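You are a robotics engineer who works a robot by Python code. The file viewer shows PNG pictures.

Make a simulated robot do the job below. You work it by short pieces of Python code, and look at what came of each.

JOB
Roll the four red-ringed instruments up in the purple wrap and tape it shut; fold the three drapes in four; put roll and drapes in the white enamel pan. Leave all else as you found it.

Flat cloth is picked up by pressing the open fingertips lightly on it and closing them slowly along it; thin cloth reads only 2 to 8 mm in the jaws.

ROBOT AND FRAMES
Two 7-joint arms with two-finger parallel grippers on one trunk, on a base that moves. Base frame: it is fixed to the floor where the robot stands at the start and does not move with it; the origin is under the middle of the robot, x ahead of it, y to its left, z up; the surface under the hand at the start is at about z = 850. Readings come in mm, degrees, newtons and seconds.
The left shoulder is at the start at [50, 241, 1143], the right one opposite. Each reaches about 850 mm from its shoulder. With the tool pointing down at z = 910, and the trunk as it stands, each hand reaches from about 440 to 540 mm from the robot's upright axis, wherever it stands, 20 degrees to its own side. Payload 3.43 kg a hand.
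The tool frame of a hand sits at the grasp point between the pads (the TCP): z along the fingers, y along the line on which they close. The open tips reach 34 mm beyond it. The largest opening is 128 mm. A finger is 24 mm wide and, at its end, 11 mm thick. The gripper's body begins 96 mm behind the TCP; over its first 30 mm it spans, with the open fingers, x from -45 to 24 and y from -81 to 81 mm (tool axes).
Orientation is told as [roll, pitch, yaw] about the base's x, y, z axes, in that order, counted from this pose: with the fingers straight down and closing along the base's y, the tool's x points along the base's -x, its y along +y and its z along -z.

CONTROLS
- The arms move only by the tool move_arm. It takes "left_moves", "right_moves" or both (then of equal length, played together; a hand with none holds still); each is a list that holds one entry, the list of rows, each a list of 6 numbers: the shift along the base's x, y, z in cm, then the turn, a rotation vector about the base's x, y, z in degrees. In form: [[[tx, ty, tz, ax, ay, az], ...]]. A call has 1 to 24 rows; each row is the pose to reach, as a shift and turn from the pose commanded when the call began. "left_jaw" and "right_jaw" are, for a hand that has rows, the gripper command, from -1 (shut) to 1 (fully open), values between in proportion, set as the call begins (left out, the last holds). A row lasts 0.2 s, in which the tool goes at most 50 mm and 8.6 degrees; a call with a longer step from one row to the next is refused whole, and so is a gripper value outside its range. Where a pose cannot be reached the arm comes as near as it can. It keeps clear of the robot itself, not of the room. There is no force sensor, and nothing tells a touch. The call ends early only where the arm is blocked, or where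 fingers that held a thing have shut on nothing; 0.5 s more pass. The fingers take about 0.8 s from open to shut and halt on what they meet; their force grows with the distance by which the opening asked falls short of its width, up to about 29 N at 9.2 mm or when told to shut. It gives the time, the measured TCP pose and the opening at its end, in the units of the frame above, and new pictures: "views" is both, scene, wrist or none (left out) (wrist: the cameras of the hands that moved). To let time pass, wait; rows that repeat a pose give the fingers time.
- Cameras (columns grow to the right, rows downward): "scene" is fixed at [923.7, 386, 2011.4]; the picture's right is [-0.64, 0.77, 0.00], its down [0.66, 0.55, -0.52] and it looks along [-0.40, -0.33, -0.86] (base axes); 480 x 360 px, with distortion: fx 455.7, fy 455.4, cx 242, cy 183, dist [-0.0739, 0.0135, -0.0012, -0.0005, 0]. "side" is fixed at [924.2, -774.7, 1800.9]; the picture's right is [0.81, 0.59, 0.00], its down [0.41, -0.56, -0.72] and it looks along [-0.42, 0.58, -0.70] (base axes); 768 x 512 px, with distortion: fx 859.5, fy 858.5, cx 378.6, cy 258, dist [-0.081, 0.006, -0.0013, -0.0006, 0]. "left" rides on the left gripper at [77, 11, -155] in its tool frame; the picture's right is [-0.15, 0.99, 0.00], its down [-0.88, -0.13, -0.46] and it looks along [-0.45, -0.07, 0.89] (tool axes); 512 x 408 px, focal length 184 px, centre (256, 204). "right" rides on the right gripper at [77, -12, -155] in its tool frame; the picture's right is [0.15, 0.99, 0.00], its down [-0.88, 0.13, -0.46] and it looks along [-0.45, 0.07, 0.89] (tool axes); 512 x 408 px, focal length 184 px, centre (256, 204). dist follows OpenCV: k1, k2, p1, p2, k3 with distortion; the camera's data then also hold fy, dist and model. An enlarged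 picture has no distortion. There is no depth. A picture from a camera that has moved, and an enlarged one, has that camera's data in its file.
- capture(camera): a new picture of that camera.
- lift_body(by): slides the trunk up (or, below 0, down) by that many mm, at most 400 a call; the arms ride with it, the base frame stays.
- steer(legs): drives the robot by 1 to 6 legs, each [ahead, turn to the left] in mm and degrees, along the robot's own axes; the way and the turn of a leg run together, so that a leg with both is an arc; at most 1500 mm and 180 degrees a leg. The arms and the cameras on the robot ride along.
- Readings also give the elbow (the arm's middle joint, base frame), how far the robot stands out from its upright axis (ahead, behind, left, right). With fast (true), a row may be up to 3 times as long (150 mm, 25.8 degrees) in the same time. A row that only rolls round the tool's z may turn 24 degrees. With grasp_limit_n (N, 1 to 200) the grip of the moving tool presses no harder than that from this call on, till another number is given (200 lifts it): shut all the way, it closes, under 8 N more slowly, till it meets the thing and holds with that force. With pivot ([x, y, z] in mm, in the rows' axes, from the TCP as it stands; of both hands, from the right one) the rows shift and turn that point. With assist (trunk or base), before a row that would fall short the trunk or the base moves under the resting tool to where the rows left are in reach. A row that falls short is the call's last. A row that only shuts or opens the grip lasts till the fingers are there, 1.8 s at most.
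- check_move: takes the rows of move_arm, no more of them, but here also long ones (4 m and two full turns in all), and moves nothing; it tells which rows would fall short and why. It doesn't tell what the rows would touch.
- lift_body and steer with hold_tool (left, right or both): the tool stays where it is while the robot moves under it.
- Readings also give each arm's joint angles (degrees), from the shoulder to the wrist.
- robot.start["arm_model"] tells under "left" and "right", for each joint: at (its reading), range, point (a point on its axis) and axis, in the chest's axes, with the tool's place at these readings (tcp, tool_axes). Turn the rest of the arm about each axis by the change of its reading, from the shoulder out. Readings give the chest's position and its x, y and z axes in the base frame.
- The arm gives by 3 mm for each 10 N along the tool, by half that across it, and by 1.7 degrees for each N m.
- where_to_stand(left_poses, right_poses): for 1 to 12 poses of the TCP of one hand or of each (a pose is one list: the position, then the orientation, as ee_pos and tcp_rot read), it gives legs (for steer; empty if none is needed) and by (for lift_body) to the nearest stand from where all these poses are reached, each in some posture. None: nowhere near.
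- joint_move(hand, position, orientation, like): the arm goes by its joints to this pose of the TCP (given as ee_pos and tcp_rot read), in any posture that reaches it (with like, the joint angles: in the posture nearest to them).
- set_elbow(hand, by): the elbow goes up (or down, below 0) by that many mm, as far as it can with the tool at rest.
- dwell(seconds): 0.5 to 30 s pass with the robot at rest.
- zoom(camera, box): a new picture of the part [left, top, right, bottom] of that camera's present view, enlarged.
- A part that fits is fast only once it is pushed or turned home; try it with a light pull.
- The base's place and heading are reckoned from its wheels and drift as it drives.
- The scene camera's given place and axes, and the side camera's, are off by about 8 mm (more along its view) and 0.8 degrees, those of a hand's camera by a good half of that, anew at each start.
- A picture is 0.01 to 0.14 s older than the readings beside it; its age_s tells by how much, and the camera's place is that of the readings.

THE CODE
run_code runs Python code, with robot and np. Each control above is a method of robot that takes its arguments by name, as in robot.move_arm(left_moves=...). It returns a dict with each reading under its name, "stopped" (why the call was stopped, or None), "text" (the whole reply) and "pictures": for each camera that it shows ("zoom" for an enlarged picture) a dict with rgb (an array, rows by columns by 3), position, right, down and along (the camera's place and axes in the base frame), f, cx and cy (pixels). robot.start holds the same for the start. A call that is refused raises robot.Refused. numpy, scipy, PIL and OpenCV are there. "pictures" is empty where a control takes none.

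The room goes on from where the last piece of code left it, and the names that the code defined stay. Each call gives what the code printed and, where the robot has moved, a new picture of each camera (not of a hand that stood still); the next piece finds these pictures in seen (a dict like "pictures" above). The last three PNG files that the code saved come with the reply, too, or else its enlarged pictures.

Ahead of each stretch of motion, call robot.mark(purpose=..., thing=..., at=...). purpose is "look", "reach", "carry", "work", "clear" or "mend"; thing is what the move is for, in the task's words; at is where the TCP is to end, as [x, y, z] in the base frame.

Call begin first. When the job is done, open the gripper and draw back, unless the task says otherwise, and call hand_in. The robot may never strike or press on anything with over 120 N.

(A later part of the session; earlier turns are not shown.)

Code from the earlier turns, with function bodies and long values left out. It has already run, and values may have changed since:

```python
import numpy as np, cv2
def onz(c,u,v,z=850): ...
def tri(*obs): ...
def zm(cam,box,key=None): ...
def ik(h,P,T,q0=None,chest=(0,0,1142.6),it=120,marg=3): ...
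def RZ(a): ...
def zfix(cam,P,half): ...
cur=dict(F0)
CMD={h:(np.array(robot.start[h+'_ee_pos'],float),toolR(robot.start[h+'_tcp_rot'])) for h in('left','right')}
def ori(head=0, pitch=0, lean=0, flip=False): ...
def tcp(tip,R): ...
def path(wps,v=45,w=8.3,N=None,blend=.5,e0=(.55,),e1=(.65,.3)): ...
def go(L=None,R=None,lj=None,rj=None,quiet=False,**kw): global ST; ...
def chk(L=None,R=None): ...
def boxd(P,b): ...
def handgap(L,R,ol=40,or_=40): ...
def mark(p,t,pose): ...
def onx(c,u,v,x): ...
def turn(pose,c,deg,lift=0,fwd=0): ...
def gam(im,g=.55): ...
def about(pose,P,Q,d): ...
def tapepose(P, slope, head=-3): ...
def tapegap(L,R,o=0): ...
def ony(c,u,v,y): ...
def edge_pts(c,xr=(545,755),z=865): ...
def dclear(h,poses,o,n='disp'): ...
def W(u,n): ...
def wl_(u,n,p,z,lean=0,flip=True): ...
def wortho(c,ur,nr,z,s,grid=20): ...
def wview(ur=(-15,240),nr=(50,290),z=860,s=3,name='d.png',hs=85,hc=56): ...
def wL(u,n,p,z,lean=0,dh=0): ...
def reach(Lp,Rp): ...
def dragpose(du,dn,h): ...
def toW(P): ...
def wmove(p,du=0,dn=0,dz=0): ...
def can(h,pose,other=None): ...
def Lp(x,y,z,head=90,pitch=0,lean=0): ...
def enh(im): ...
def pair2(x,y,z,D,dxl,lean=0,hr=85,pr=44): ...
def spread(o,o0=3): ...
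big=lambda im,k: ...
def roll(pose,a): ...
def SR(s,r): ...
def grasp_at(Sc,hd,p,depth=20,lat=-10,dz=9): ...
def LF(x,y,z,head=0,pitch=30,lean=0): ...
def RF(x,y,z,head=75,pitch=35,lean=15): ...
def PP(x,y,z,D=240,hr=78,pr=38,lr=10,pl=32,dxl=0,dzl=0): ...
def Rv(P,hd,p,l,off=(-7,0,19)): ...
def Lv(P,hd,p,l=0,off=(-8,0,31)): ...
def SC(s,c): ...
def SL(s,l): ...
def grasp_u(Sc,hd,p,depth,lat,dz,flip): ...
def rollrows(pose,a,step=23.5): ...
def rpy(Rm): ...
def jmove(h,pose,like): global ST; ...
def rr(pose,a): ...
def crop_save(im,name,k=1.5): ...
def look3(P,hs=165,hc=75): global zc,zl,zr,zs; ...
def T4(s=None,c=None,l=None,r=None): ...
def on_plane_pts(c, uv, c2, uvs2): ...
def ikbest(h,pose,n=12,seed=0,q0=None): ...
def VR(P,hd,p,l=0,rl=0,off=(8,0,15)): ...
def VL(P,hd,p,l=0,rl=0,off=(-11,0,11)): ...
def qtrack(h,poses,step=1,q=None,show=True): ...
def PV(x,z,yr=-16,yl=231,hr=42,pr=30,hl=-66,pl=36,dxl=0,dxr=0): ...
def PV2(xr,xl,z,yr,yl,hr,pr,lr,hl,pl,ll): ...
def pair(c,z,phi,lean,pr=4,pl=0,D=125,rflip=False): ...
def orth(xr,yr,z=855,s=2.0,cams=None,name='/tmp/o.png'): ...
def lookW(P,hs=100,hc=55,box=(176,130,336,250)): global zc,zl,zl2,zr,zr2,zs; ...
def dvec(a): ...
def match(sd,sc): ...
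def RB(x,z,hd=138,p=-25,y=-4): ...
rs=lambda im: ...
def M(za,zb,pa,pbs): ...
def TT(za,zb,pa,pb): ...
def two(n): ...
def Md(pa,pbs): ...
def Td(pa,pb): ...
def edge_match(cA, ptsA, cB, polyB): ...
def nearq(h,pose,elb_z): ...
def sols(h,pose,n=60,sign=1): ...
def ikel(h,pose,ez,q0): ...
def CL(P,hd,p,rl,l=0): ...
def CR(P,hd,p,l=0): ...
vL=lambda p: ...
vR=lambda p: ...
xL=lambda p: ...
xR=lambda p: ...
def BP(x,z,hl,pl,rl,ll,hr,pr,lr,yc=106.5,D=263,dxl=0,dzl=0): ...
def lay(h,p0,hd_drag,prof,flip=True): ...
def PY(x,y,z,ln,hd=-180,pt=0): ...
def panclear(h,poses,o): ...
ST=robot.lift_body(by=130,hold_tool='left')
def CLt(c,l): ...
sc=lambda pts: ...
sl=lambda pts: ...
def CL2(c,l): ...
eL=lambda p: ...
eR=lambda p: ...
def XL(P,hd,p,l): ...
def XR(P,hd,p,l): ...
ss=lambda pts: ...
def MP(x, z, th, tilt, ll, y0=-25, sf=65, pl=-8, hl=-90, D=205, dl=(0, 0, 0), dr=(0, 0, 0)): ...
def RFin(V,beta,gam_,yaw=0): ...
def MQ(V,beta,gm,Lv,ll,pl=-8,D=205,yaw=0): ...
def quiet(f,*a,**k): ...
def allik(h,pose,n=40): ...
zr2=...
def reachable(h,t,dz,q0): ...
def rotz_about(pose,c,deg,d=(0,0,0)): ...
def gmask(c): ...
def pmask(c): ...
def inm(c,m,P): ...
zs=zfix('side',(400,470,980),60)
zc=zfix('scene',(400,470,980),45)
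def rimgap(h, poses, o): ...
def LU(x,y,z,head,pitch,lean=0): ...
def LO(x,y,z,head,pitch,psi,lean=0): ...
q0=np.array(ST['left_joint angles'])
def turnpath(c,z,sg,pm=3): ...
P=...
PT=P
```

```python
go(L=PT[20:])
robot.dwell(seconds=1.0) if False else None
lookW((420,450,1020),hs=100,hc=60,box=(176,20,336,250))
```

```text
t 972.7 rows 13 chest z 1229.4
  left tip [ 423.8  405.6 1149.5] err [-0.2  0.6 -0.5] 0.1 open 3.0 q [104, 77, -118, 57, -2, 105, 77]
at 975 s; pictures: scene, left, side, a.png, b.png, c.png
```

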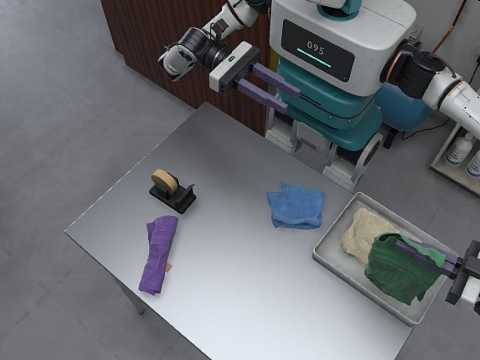

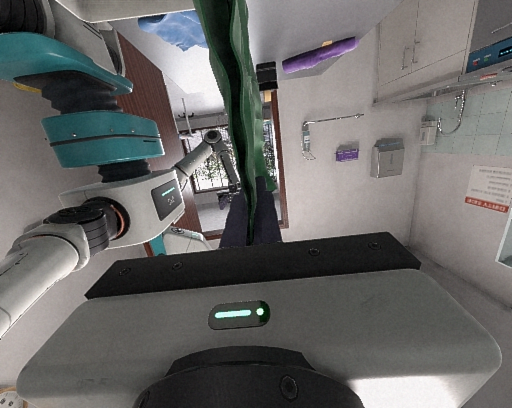

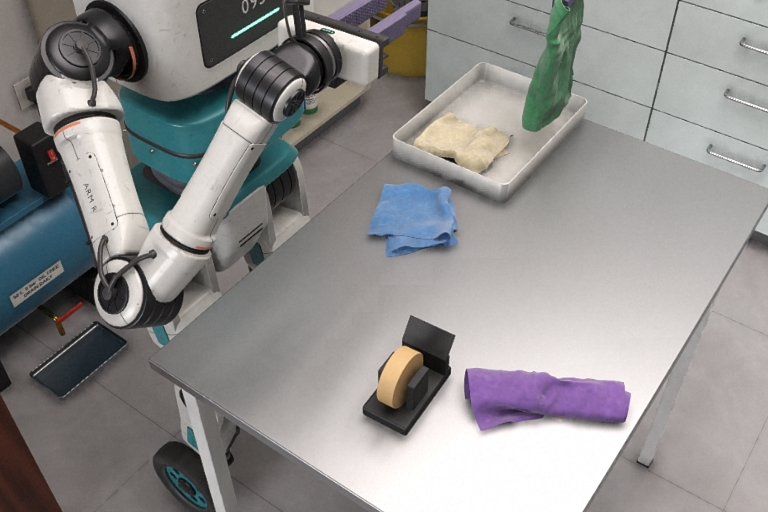

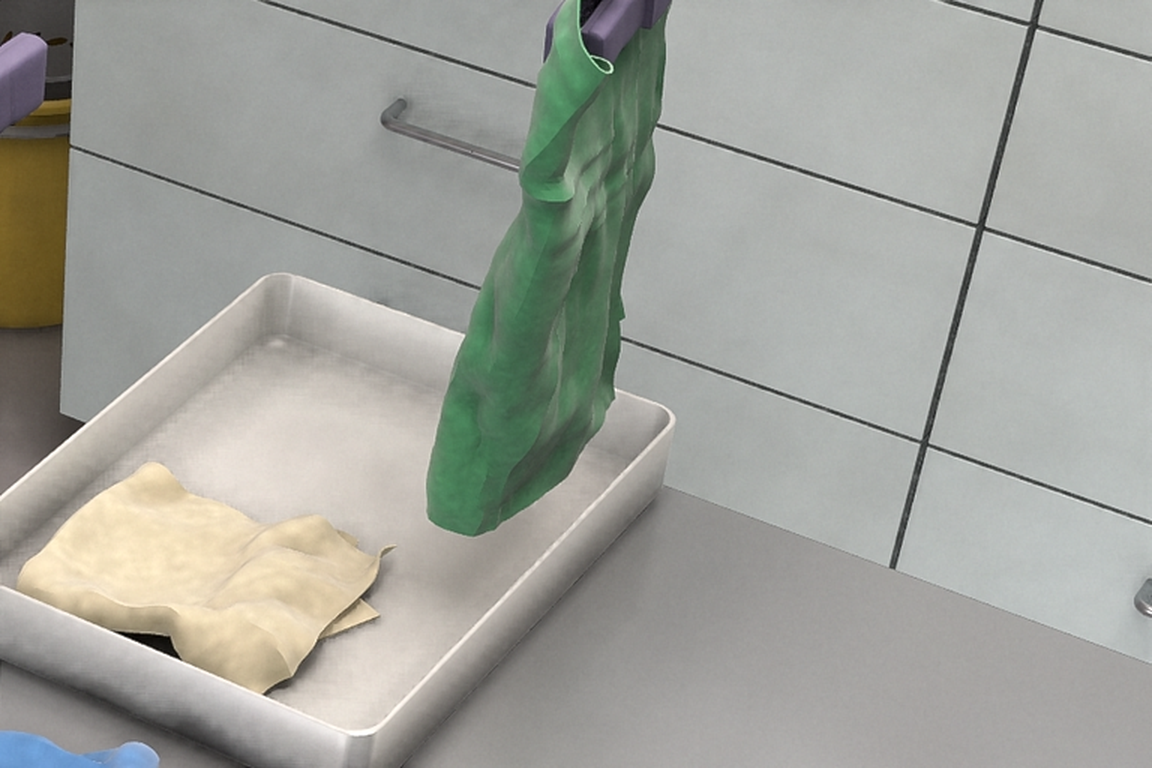

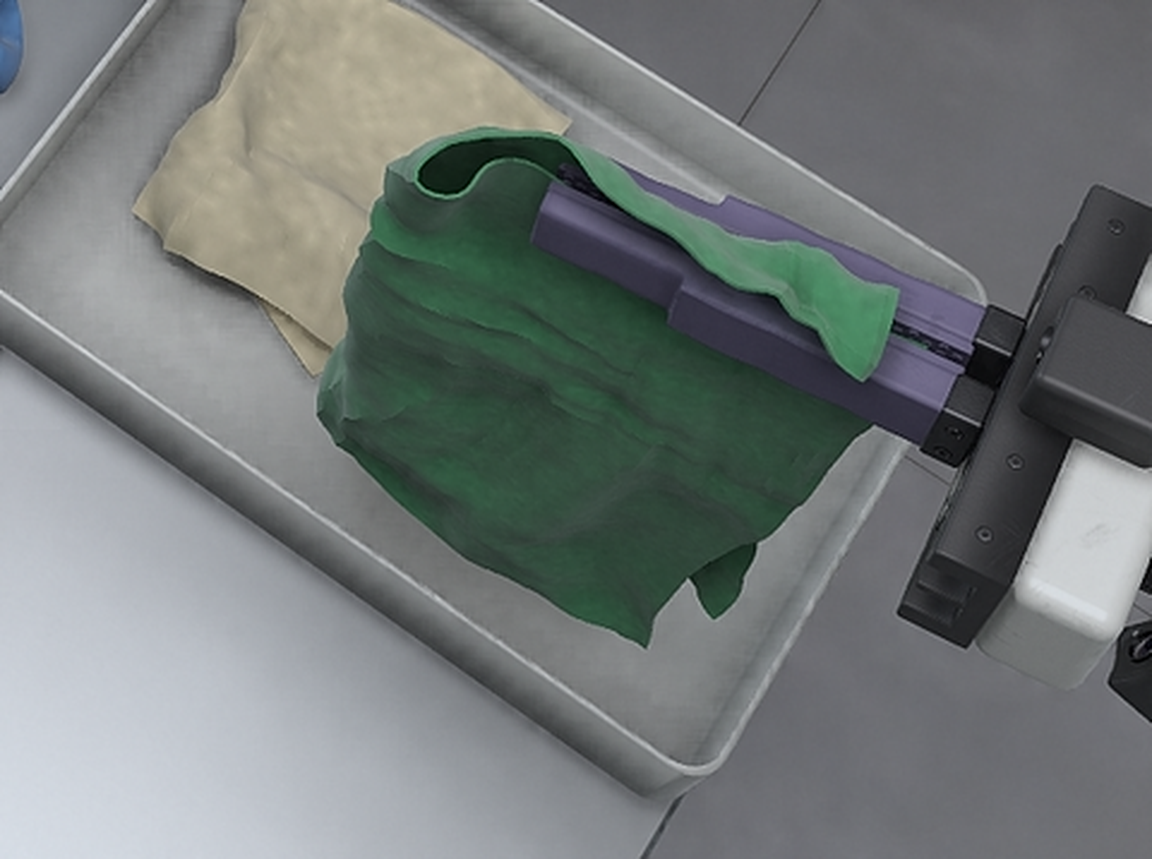

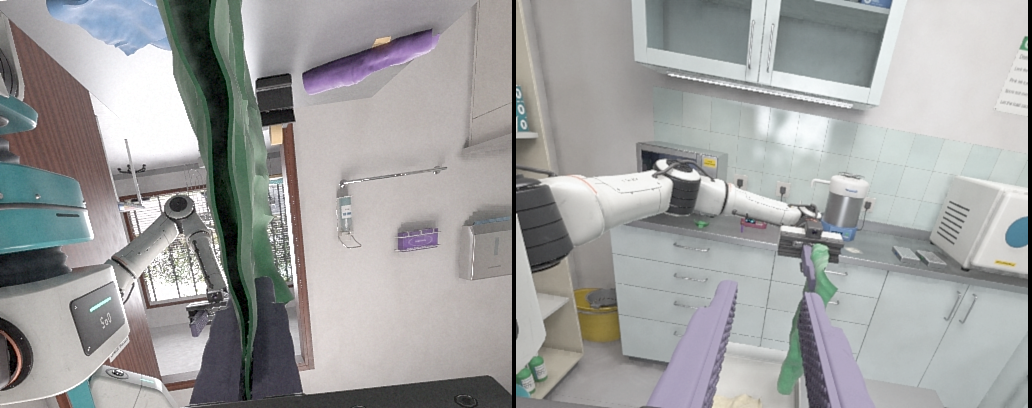

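```python
print('corner1',T4(s=(613,400),c=(648,647)))
print('corner2',T4(s=(623,318),c=(718,618)), onz(zc,718/2.4,618/2.4,920))
print('lobe',tri((zs,465/1.5,534/1.5),(zr2,271,393)), T4(s=(480,534),c=(335,440)))
print('mid',T4(s=(570,475),c=(490,572)))
print('top fold',T4(s=(608,70),c=(445,197)))
def camgap(poses):
    def box(x,y,z,n): return np.array(np.meshgrid(np.linspace(*x,n[0]),np.linspace(*y,n[1]),np.linspace(*z,n[2]))).reshape(3,-1).T
    B=box((24,100),(-10,32),(-182,-133),(20,10,13))
    obs=(((210,449),(553,561),(850,898)),((203,815),(-340,562),(815,851)))
    return [round(float(min(boxd(B@p[1].T+p[0],b) for b in obs)),1) for p in poses]
D0=CMD['left']
D=[D0,LU(424,422,1108,-86,80),LU(395,424,1088,-87,82),LU(318,428,1052,-90,84),LU(268,434,1012,-90,81),LU(252,440,975,-90,79),LU(268,443,938,-88,77),LU(322,445,908,-86,75,12)]
P=path(D,v=22); print(len(P)); chk(L=P); print(rimgap('left',P,4)); print(camgap(P)); panclear('left',P,4)
```

```text
corner1 (array([424.3, 516.9, 917.8]), array([0.4, 0.4]))
corner2 (array([418.5, 526. , 957.1]), array([0.3, 0.3])) [400.45540122 530.91950439 920.        ]
lobe (array([410.6, 397.3, 902.6]), array([0.7, 0.7])) (array([420.7, 393.3, 907.5]), array([1.3, 1.3]))
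mid (array([430.9, 461.5, 907.8]), array([0.6, 0.6]))
top fold (array([ 451. ,  379.1, 1159.4]), array([0.4, 0.4]))
18
chk 18 every row is in reach
[236.0, 216.5, 197.6, 183.2, 171.7, 161.1, 150.5, 139.6, 128.4, 116.9, 102.8, 85.5, 66.7, 50.1, 35.8, 25.5, 21.9, 21.0]
[171.2, 154.3, 136.9, 122.5, 111.4, 101.6, 92.1, 83.5, 76.3, 70.8, 65.6, 62.6, 62.4, 61.1, 59.6, 58.4, 57.5, 57.1]
pan walls {'fing': (18.1, 17), 'body': (15.1, 17), 'cam': (53.4, 17), 'wrist': (68.2, 17)} lowest finger z 894.0
at 975 s; pictures: scene, side
```

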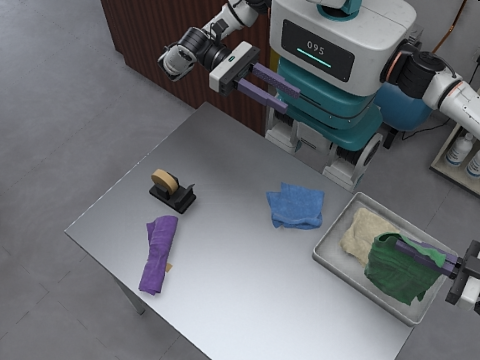

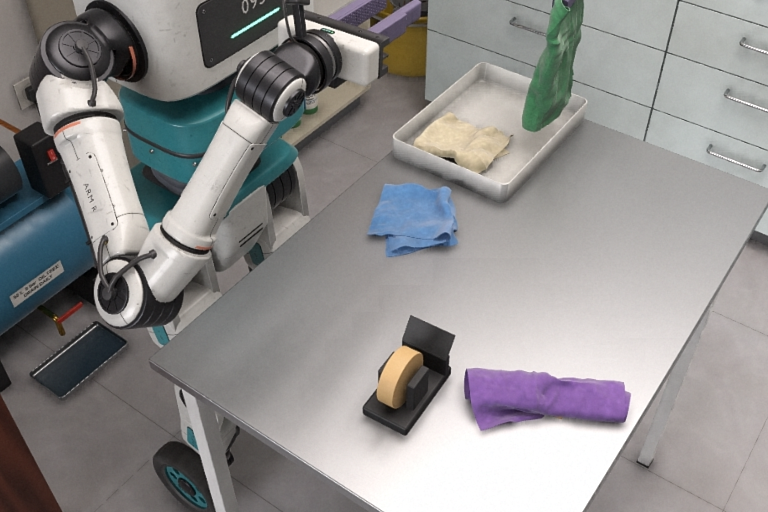

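```python
D=[D0,LU(414,424,1110,-87,80),LU(383,425,1086,-88,82),LU(322,428,1058,-90,83),LU(288,432,1023,-90,81),LU(258,437,984,-90,79)]
P=path(D,v=22,blend=.45)
t=chk(L=P); print(min(rimgap('left',P,4)),min(camgap(P)))
if 'every row' in t:
    mark('work','green drape',D[-1])
    go(L=P)
    lookW((310,470,900),hs=70,hc=50,box=(176,20,336,250))
```

```text
chk 13 every row is in reach
85.7 62.2
t 977.6 rows 13 chest z 1229.4
  left tip [258.  437.2 983.7] err [ 0.   0.2 -0.3] 0.2 open 3.0 q [80, 89, -124, 63, -8, 109, 43]
at 978 s; pictures: scene, left, side, a.png, b.png, c.png
```

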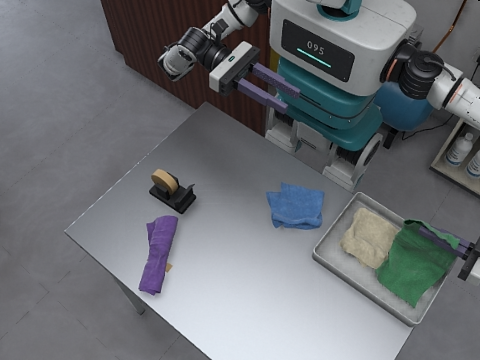

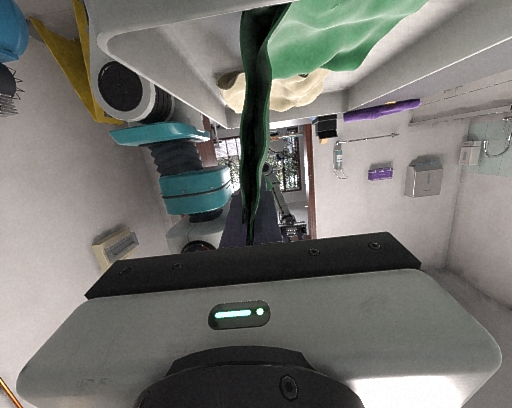

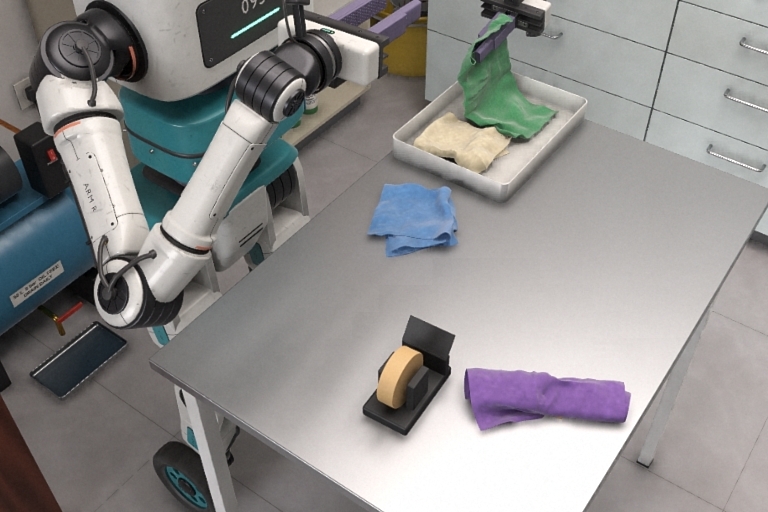

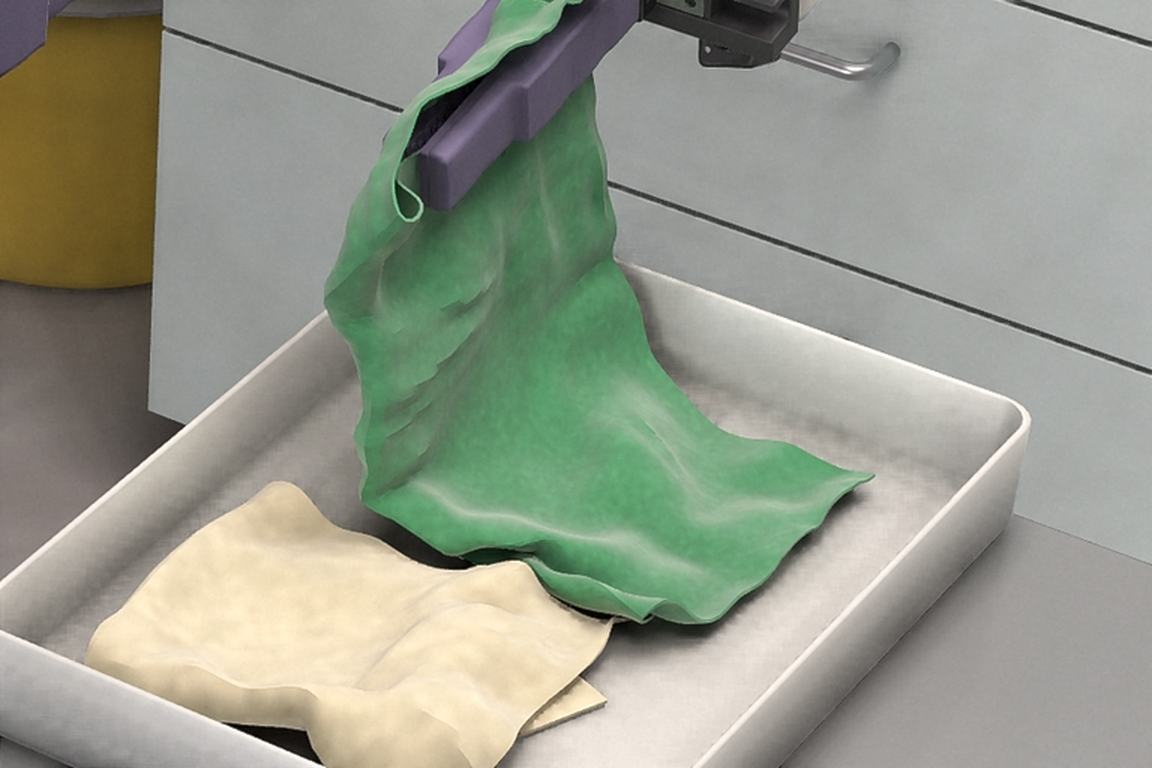

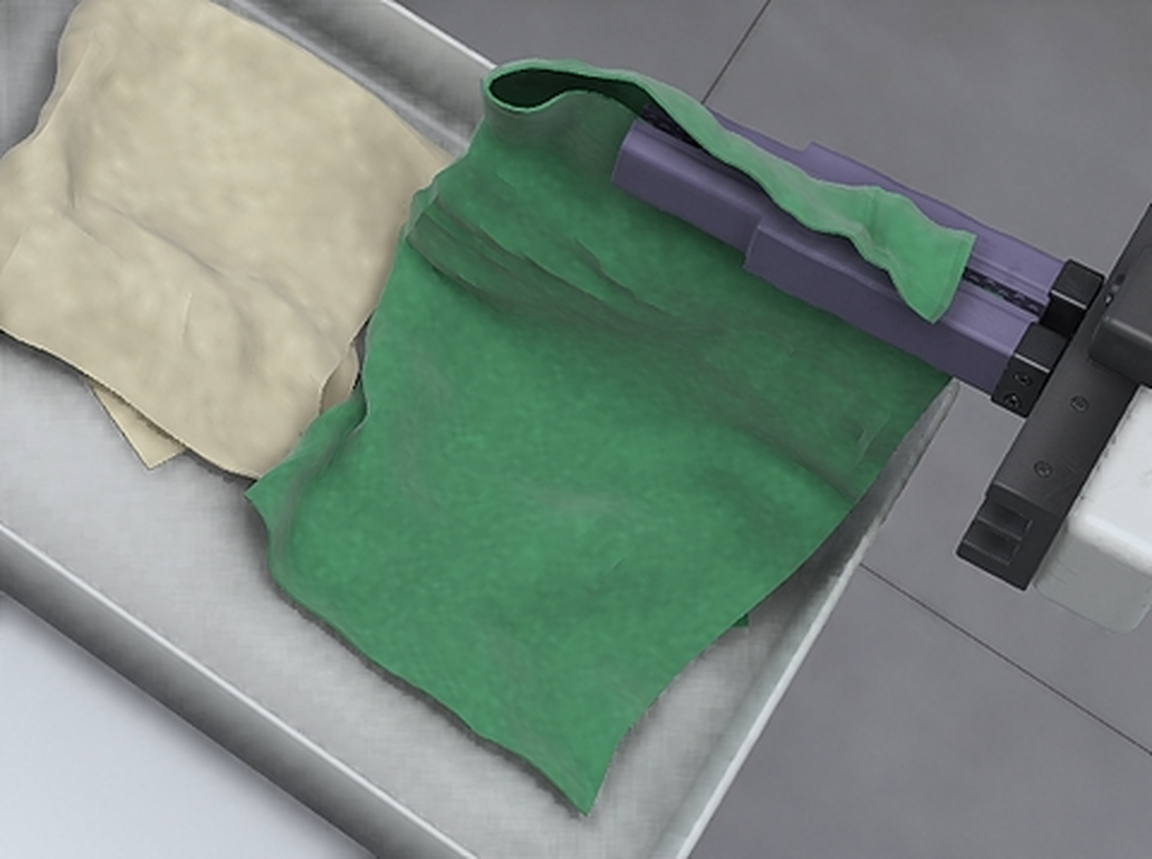

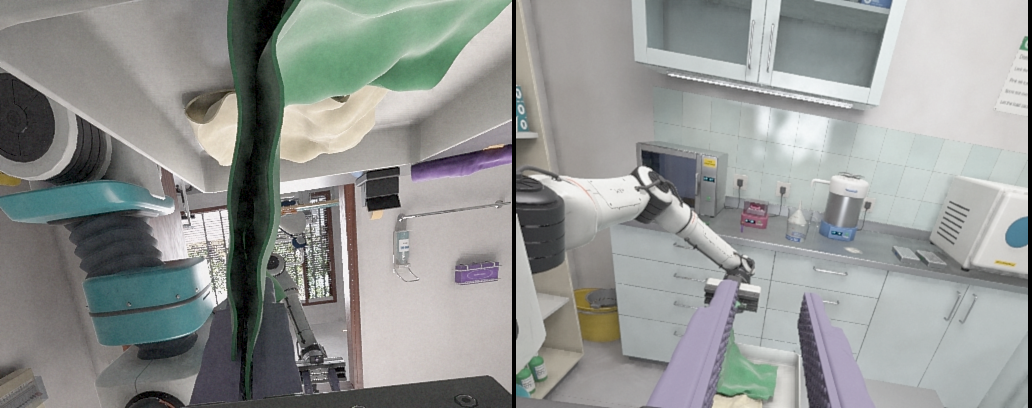

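```python
print('B corner',T4(s=(875,477),c=(586,815)))
print('A corner?',onz(zc,748/2.4,626/2.4,855).round(1))
print('fold end',T4(s=(645,622),c=(247,495)))
print('hem',T4(s=(720,620),c=(275,580)),T4(s=(790,548),c=(420,690)))
print('A top corner',onz(zc,935/2.4,322/2.4,1030).round(1))
zl3=zm('left',[200,0,460,130]); crop_save(gam(zl3['rgb'],.7),'/tmp/c.png',2)
zc2=zfix('scene',(340,535,865),24); crop_save(gam(zc2['rgb'],.6),'/tmp/b.png',2.4)
crop_save(gam(cur['left']['rgb'],.8),'/tmp/a.png',2)
```

```text
B corner (array([398.9, 534.6, 863.3]), array([0.3, 0.3]))
A corner? [309.4 547.6 855. ]
fold end (array([378.5, 402.8, 870.6]), array([1.1, 1.1]))
hem (array([395.9, 423.8, 866.6]), array([1.5, 1.5])) (array([396.3, 476.3, 865. ]), array([0.1, 0.1]))
A top corner [ 289.7  524.7 1030. ]
at 978 s; pictures: c.png, b.png, a.png
```

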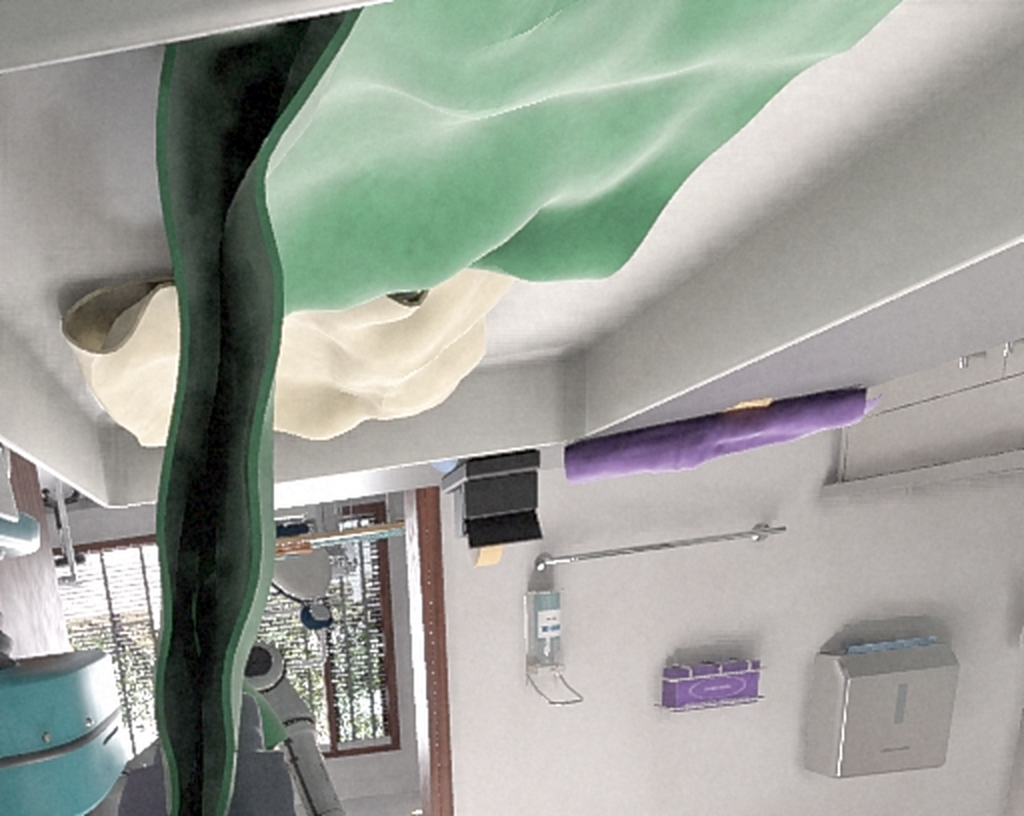

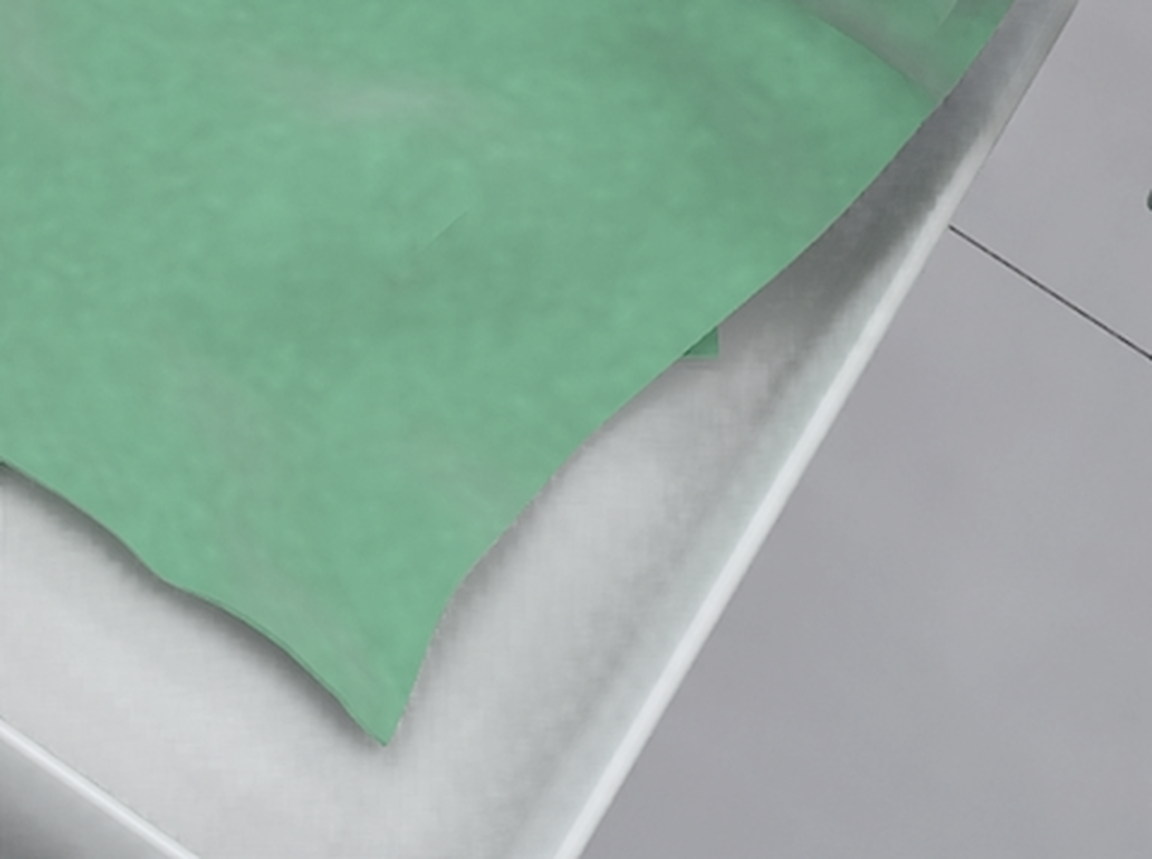

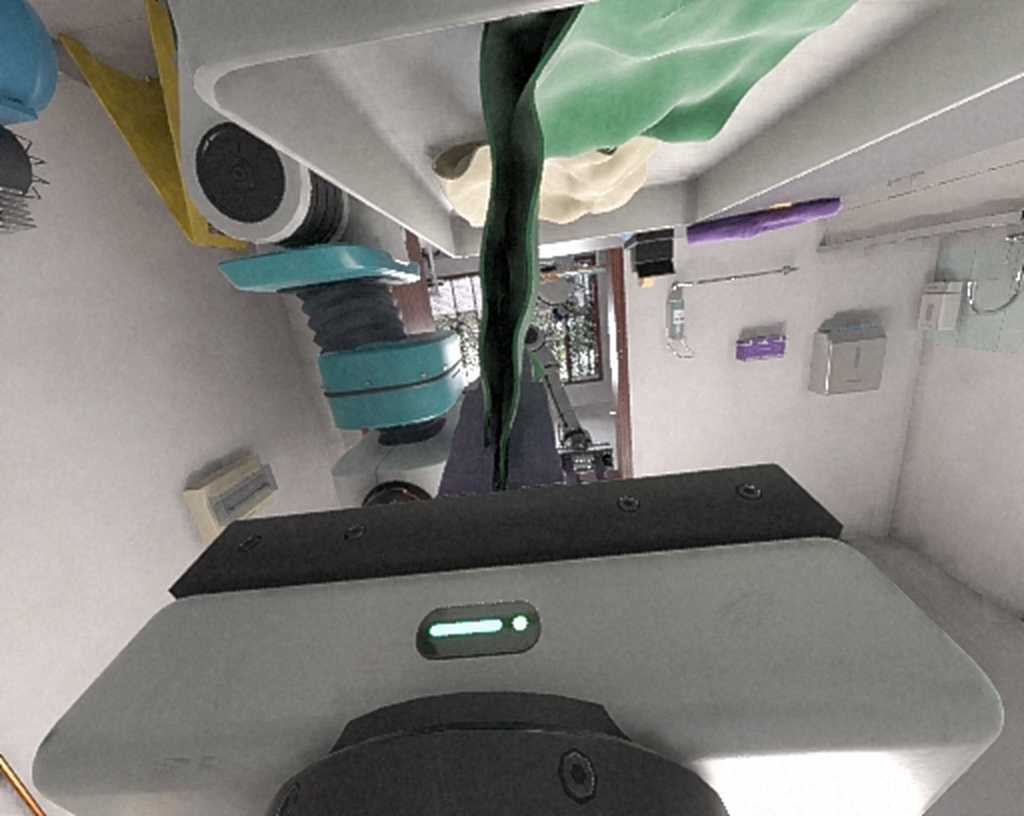

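```python
E=[CMD['left'],LU(300,434,1022,-90,81),LU(358,430,1055,-90,81)]
P=path(E,v=22)
t=chk(L=P)
if 'every row' in t:
    mark('mend','green drape',E[-1])
    go(L=P)
    lookW((350,480,910),hs=70,hc=45,box=(176,0,400,180))
```

```text
chk 8 every row is in reach
t 979.9 rows 8 chest z 1229.4
  left tip [ 357.9  429.3 1055.4] err [ 0.  -0.7  0.4] 0.1 open 3.0 q [85, 78, -116, 52, -3, 113, 59]
at 980 s; pictures: scene, left, side, a.png, b.png, c.png
```

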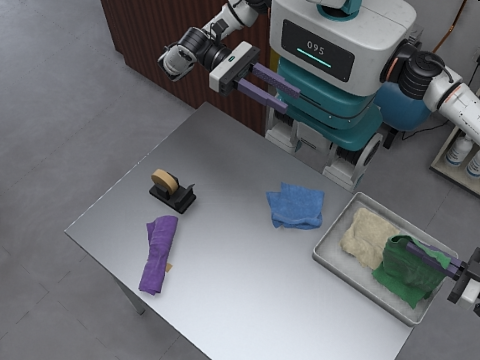

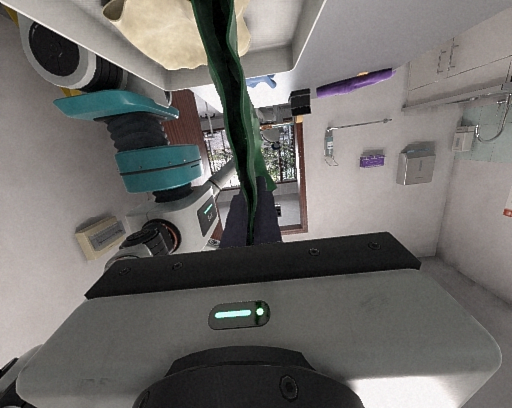

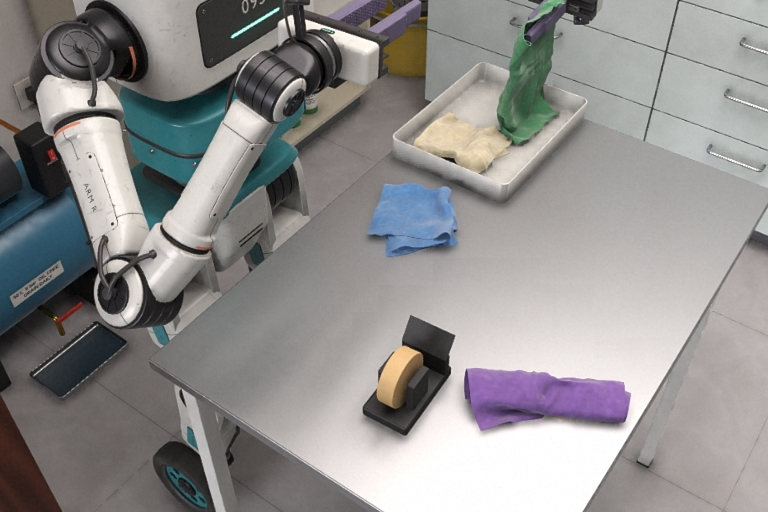

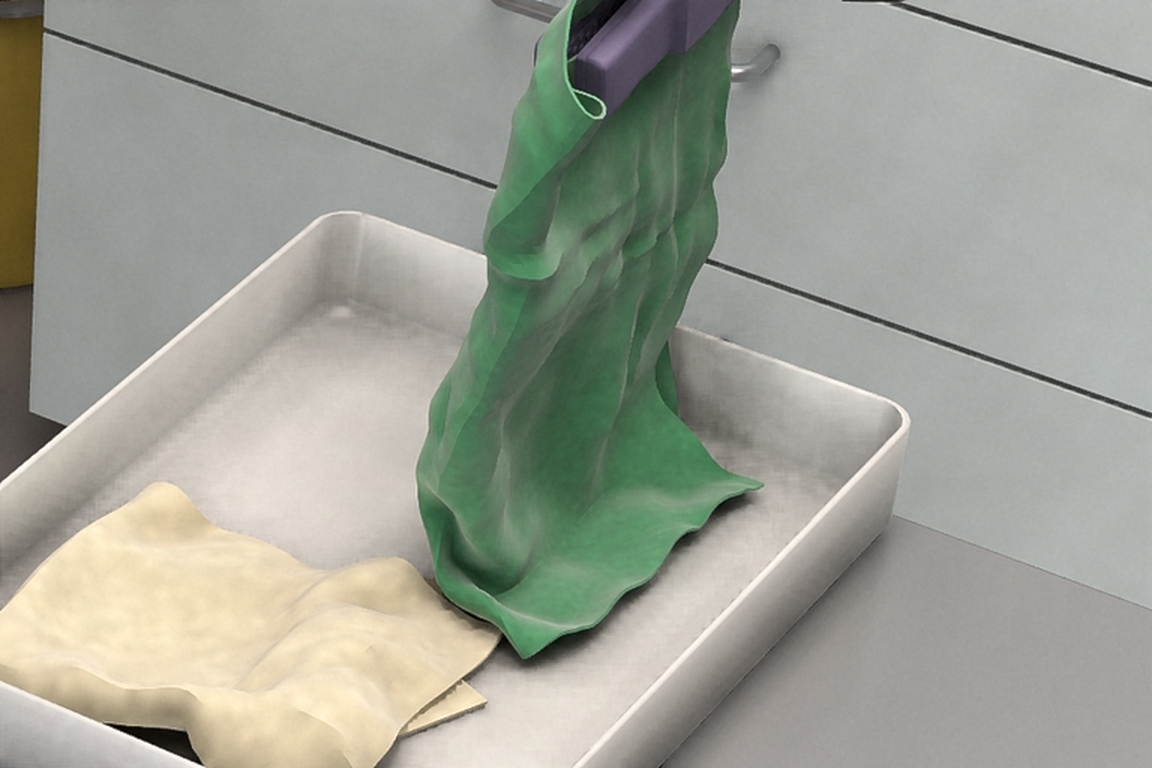

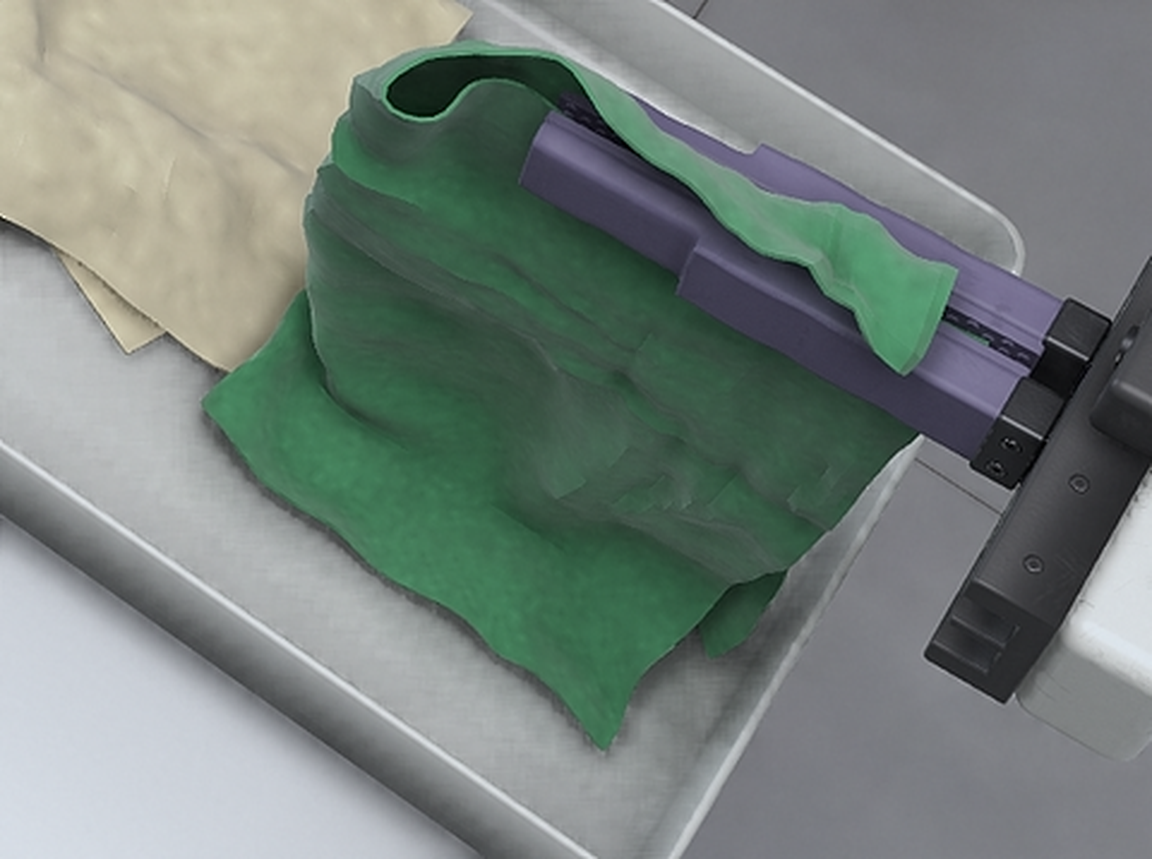

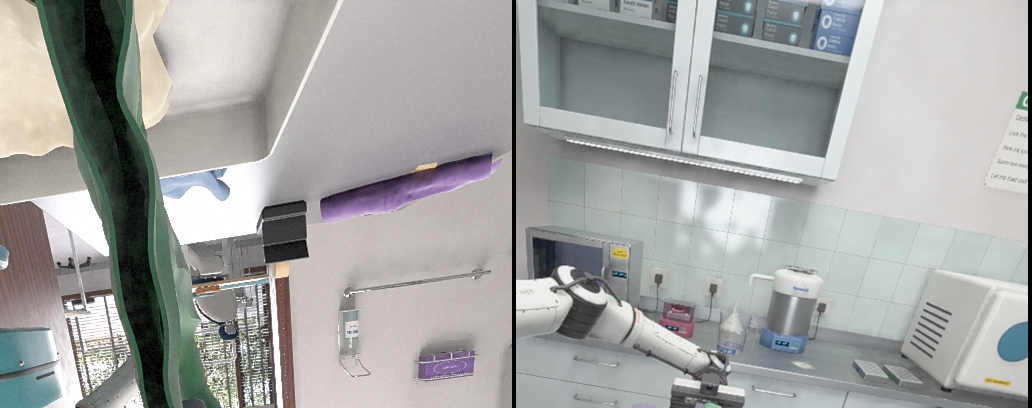

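```python
print('B corner',T4(s=(765,487),c=(605,750)))
print('A corner',T4(s=(678,418),c=(715,657)), [onz(zc,715/2.4,657/2.4,z).round() for z in (855,865,875)])
print('fold end',T4(s=(527,658),c=(203,403)))
```

```text
B corner (array([402.6, 535.3, 860.8]), array([0.7, 0.7]))
A corner (array([362.4, 546.1, 867.5]), array([0.3, 0.3])) [array([357., 548., 855.]), array([362., 546., 865.]), array([366., 545., 875.])]
fold end (array([383.7, 398.8, 859.8]), array([0.2, 0.2]))
at 980 s; pictures: none, as the robot has not moved
```

```python
F1=[CMD['left'],LU(355,431,1037,-90,81),LU(316,434,1000,-90,81),LU(276,438,960,-90,80),LU(268,441,944,-89,79)]
F2=[F1[-1],LU(285,444,925,-85,77,3),LU(338,448,904,-77,75,9)]
P=path(F1+F2[1:],v=18,blend=.4)
t=chk(L=P); print(rimgap('left',P,4),min(camgap(P))); panclear('left',P,4)
R3=[F2[-1],LU(372,450,960,-75,72,4)]; P3=path(R3,v=25); chk(L=P+P3); panclear('left',P3,100); print(rimgap('left',P3,4))
if 'every row' in t and min(rimgap('left',P,4))>5:
    mark('work','green drape',F2[-1])
    go(L=P)
    lookW((320,480,890),hs=60,hc=45,box=(176,80,400,260))
```

```text
chk 14 every row is in reach
[142.1, 127.1, 115.0, 103.0, 91.1, 79.4, 67.8, 55.7, 43.0, 34.3, 29.4, 25.1, 22.4, 21.1] 53.6
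pan walls {'fing': (14.0, 13), 'body': (15.7, 13), 'cam': (50.0, 13), 'wrist': (62.2, 13)} lowest finger z 890.5
chk 19 every row is in reach
pan walls {'fing': (14.3, 0), 'body': (23.9, 0), 'cam': (52.3, 0), 'wrist': (66.0, 0)} lowest finger z 892.6
[29.3, 45.2, 62.3, 73.7, 79.0]
t 983.5 rows 14 chest z 1229.4
  left tip [337.5 448.  904.3] err [-0.7 -0.   0.2] 0.3 open 3.0 q [61, 73, -120, 44, 10, 103, 47]
at 984 s; pictures: scene, left, side, a.png, b.png, c.png
```

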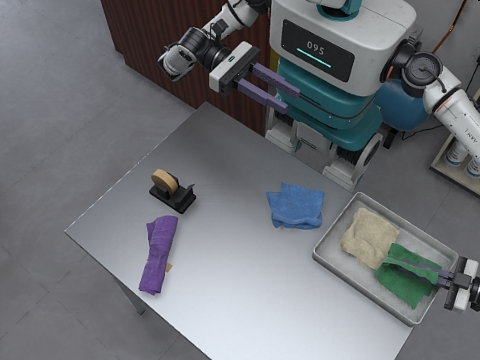

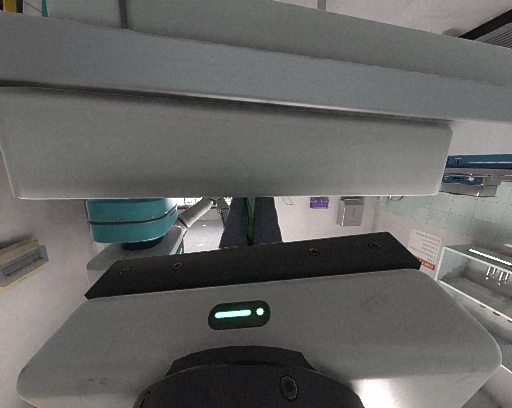

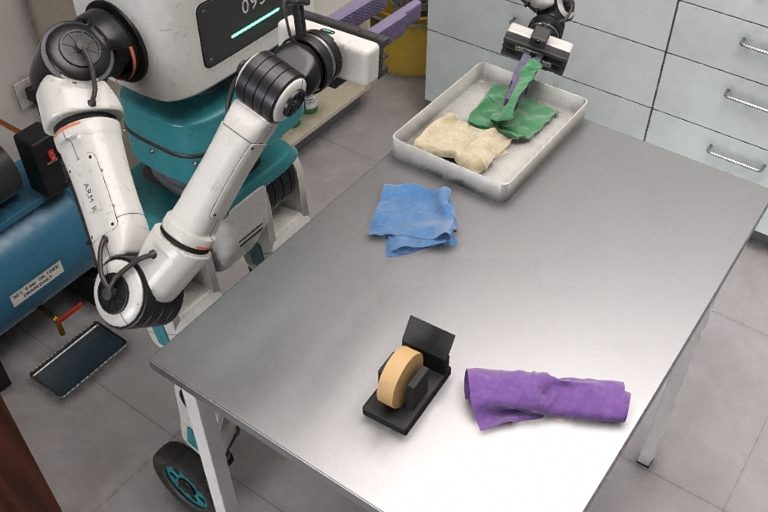

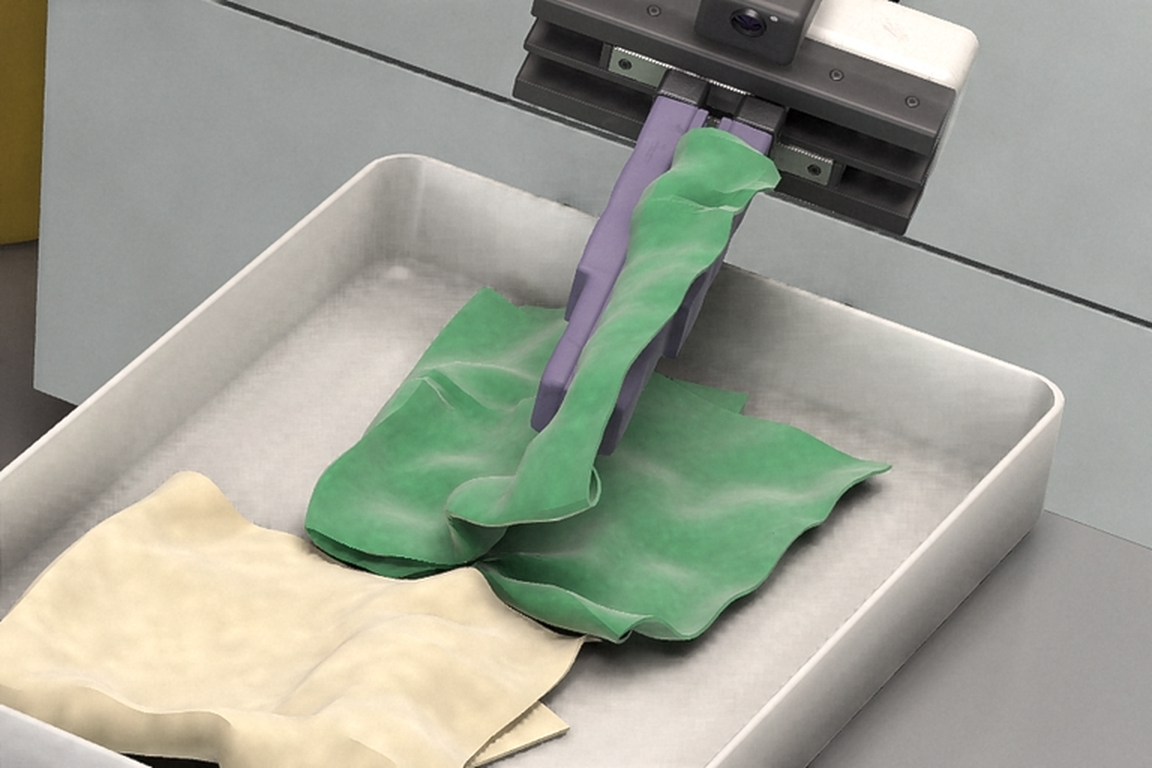

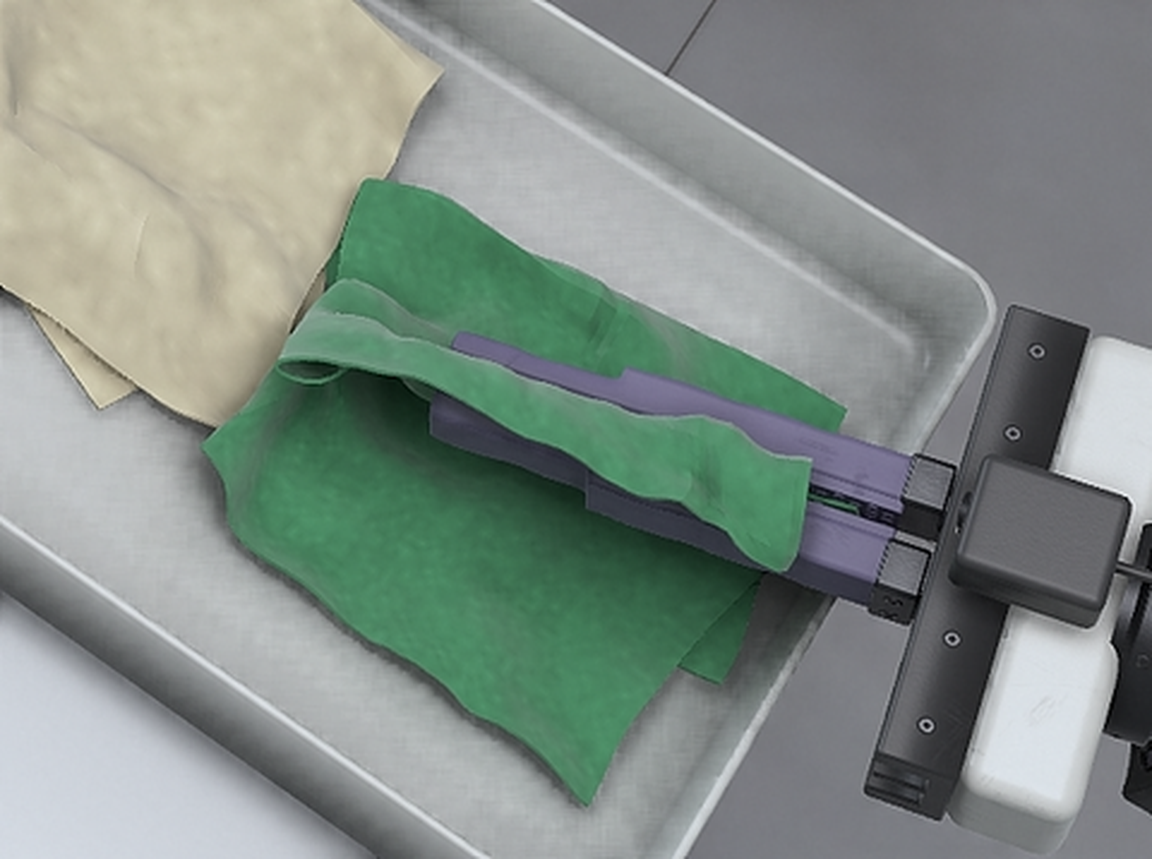

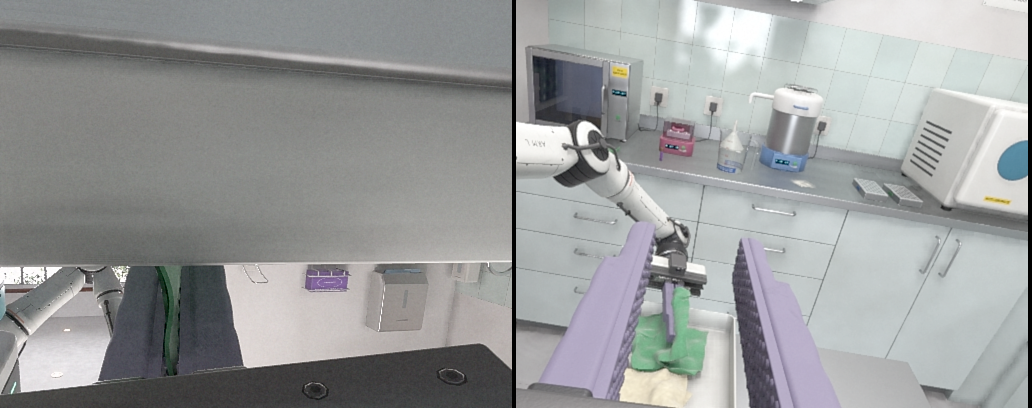

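```python
print('bend open',T4(s=(487,288),c=(845,408)))
print('bend fold',T4(s=(308,520),c=(368,182)))
print('A bottom',T4(s=(745,395),c=(720,683)))
print('B bottom',T4(s=(890,467),c=(587,805)))
print('A top',T4(s=(780,180),c=(785,570)))
print('top fold end',T4(s=(592,508),c=(280,372)))
print('bottom fold end',T4(s=(620,640),c=(205,445)))
print('S bulge',T4(s=(447,508),c=(340,282)))
zr3=zm('right',[225,215,275,265]); crop_save(gam(zr3['rgb'],.7),'/tmp/c.png',2)
```

```text
bend open (array([256.6, 540.7, 870.5]), array([0.8, 0.8]))
bend fold (array([278.4, 399.8, 870.8]), array([0.5, 0.5]))
A bottom (array([344.7, 550.7, 858.7]), array([0.3, 0.3]))
B bottom (array([400.6, 537.1, 862.1]), array([0.1, 0.1]))
A top (array([350.2, 538.3, 943.6]), array([0.8, 0.8]))
top fold end (array([364.9, 408.3, 905.7]), array([0.2, 0.2]))
bottom fold end (array([380.5, 403.3, 869.7]), array([1.2, 1.2]))
S bulge (array([319.6, 408.5, 886.6]), array([0.7, 0.7]))
at 984 s; pictures: c.png
```

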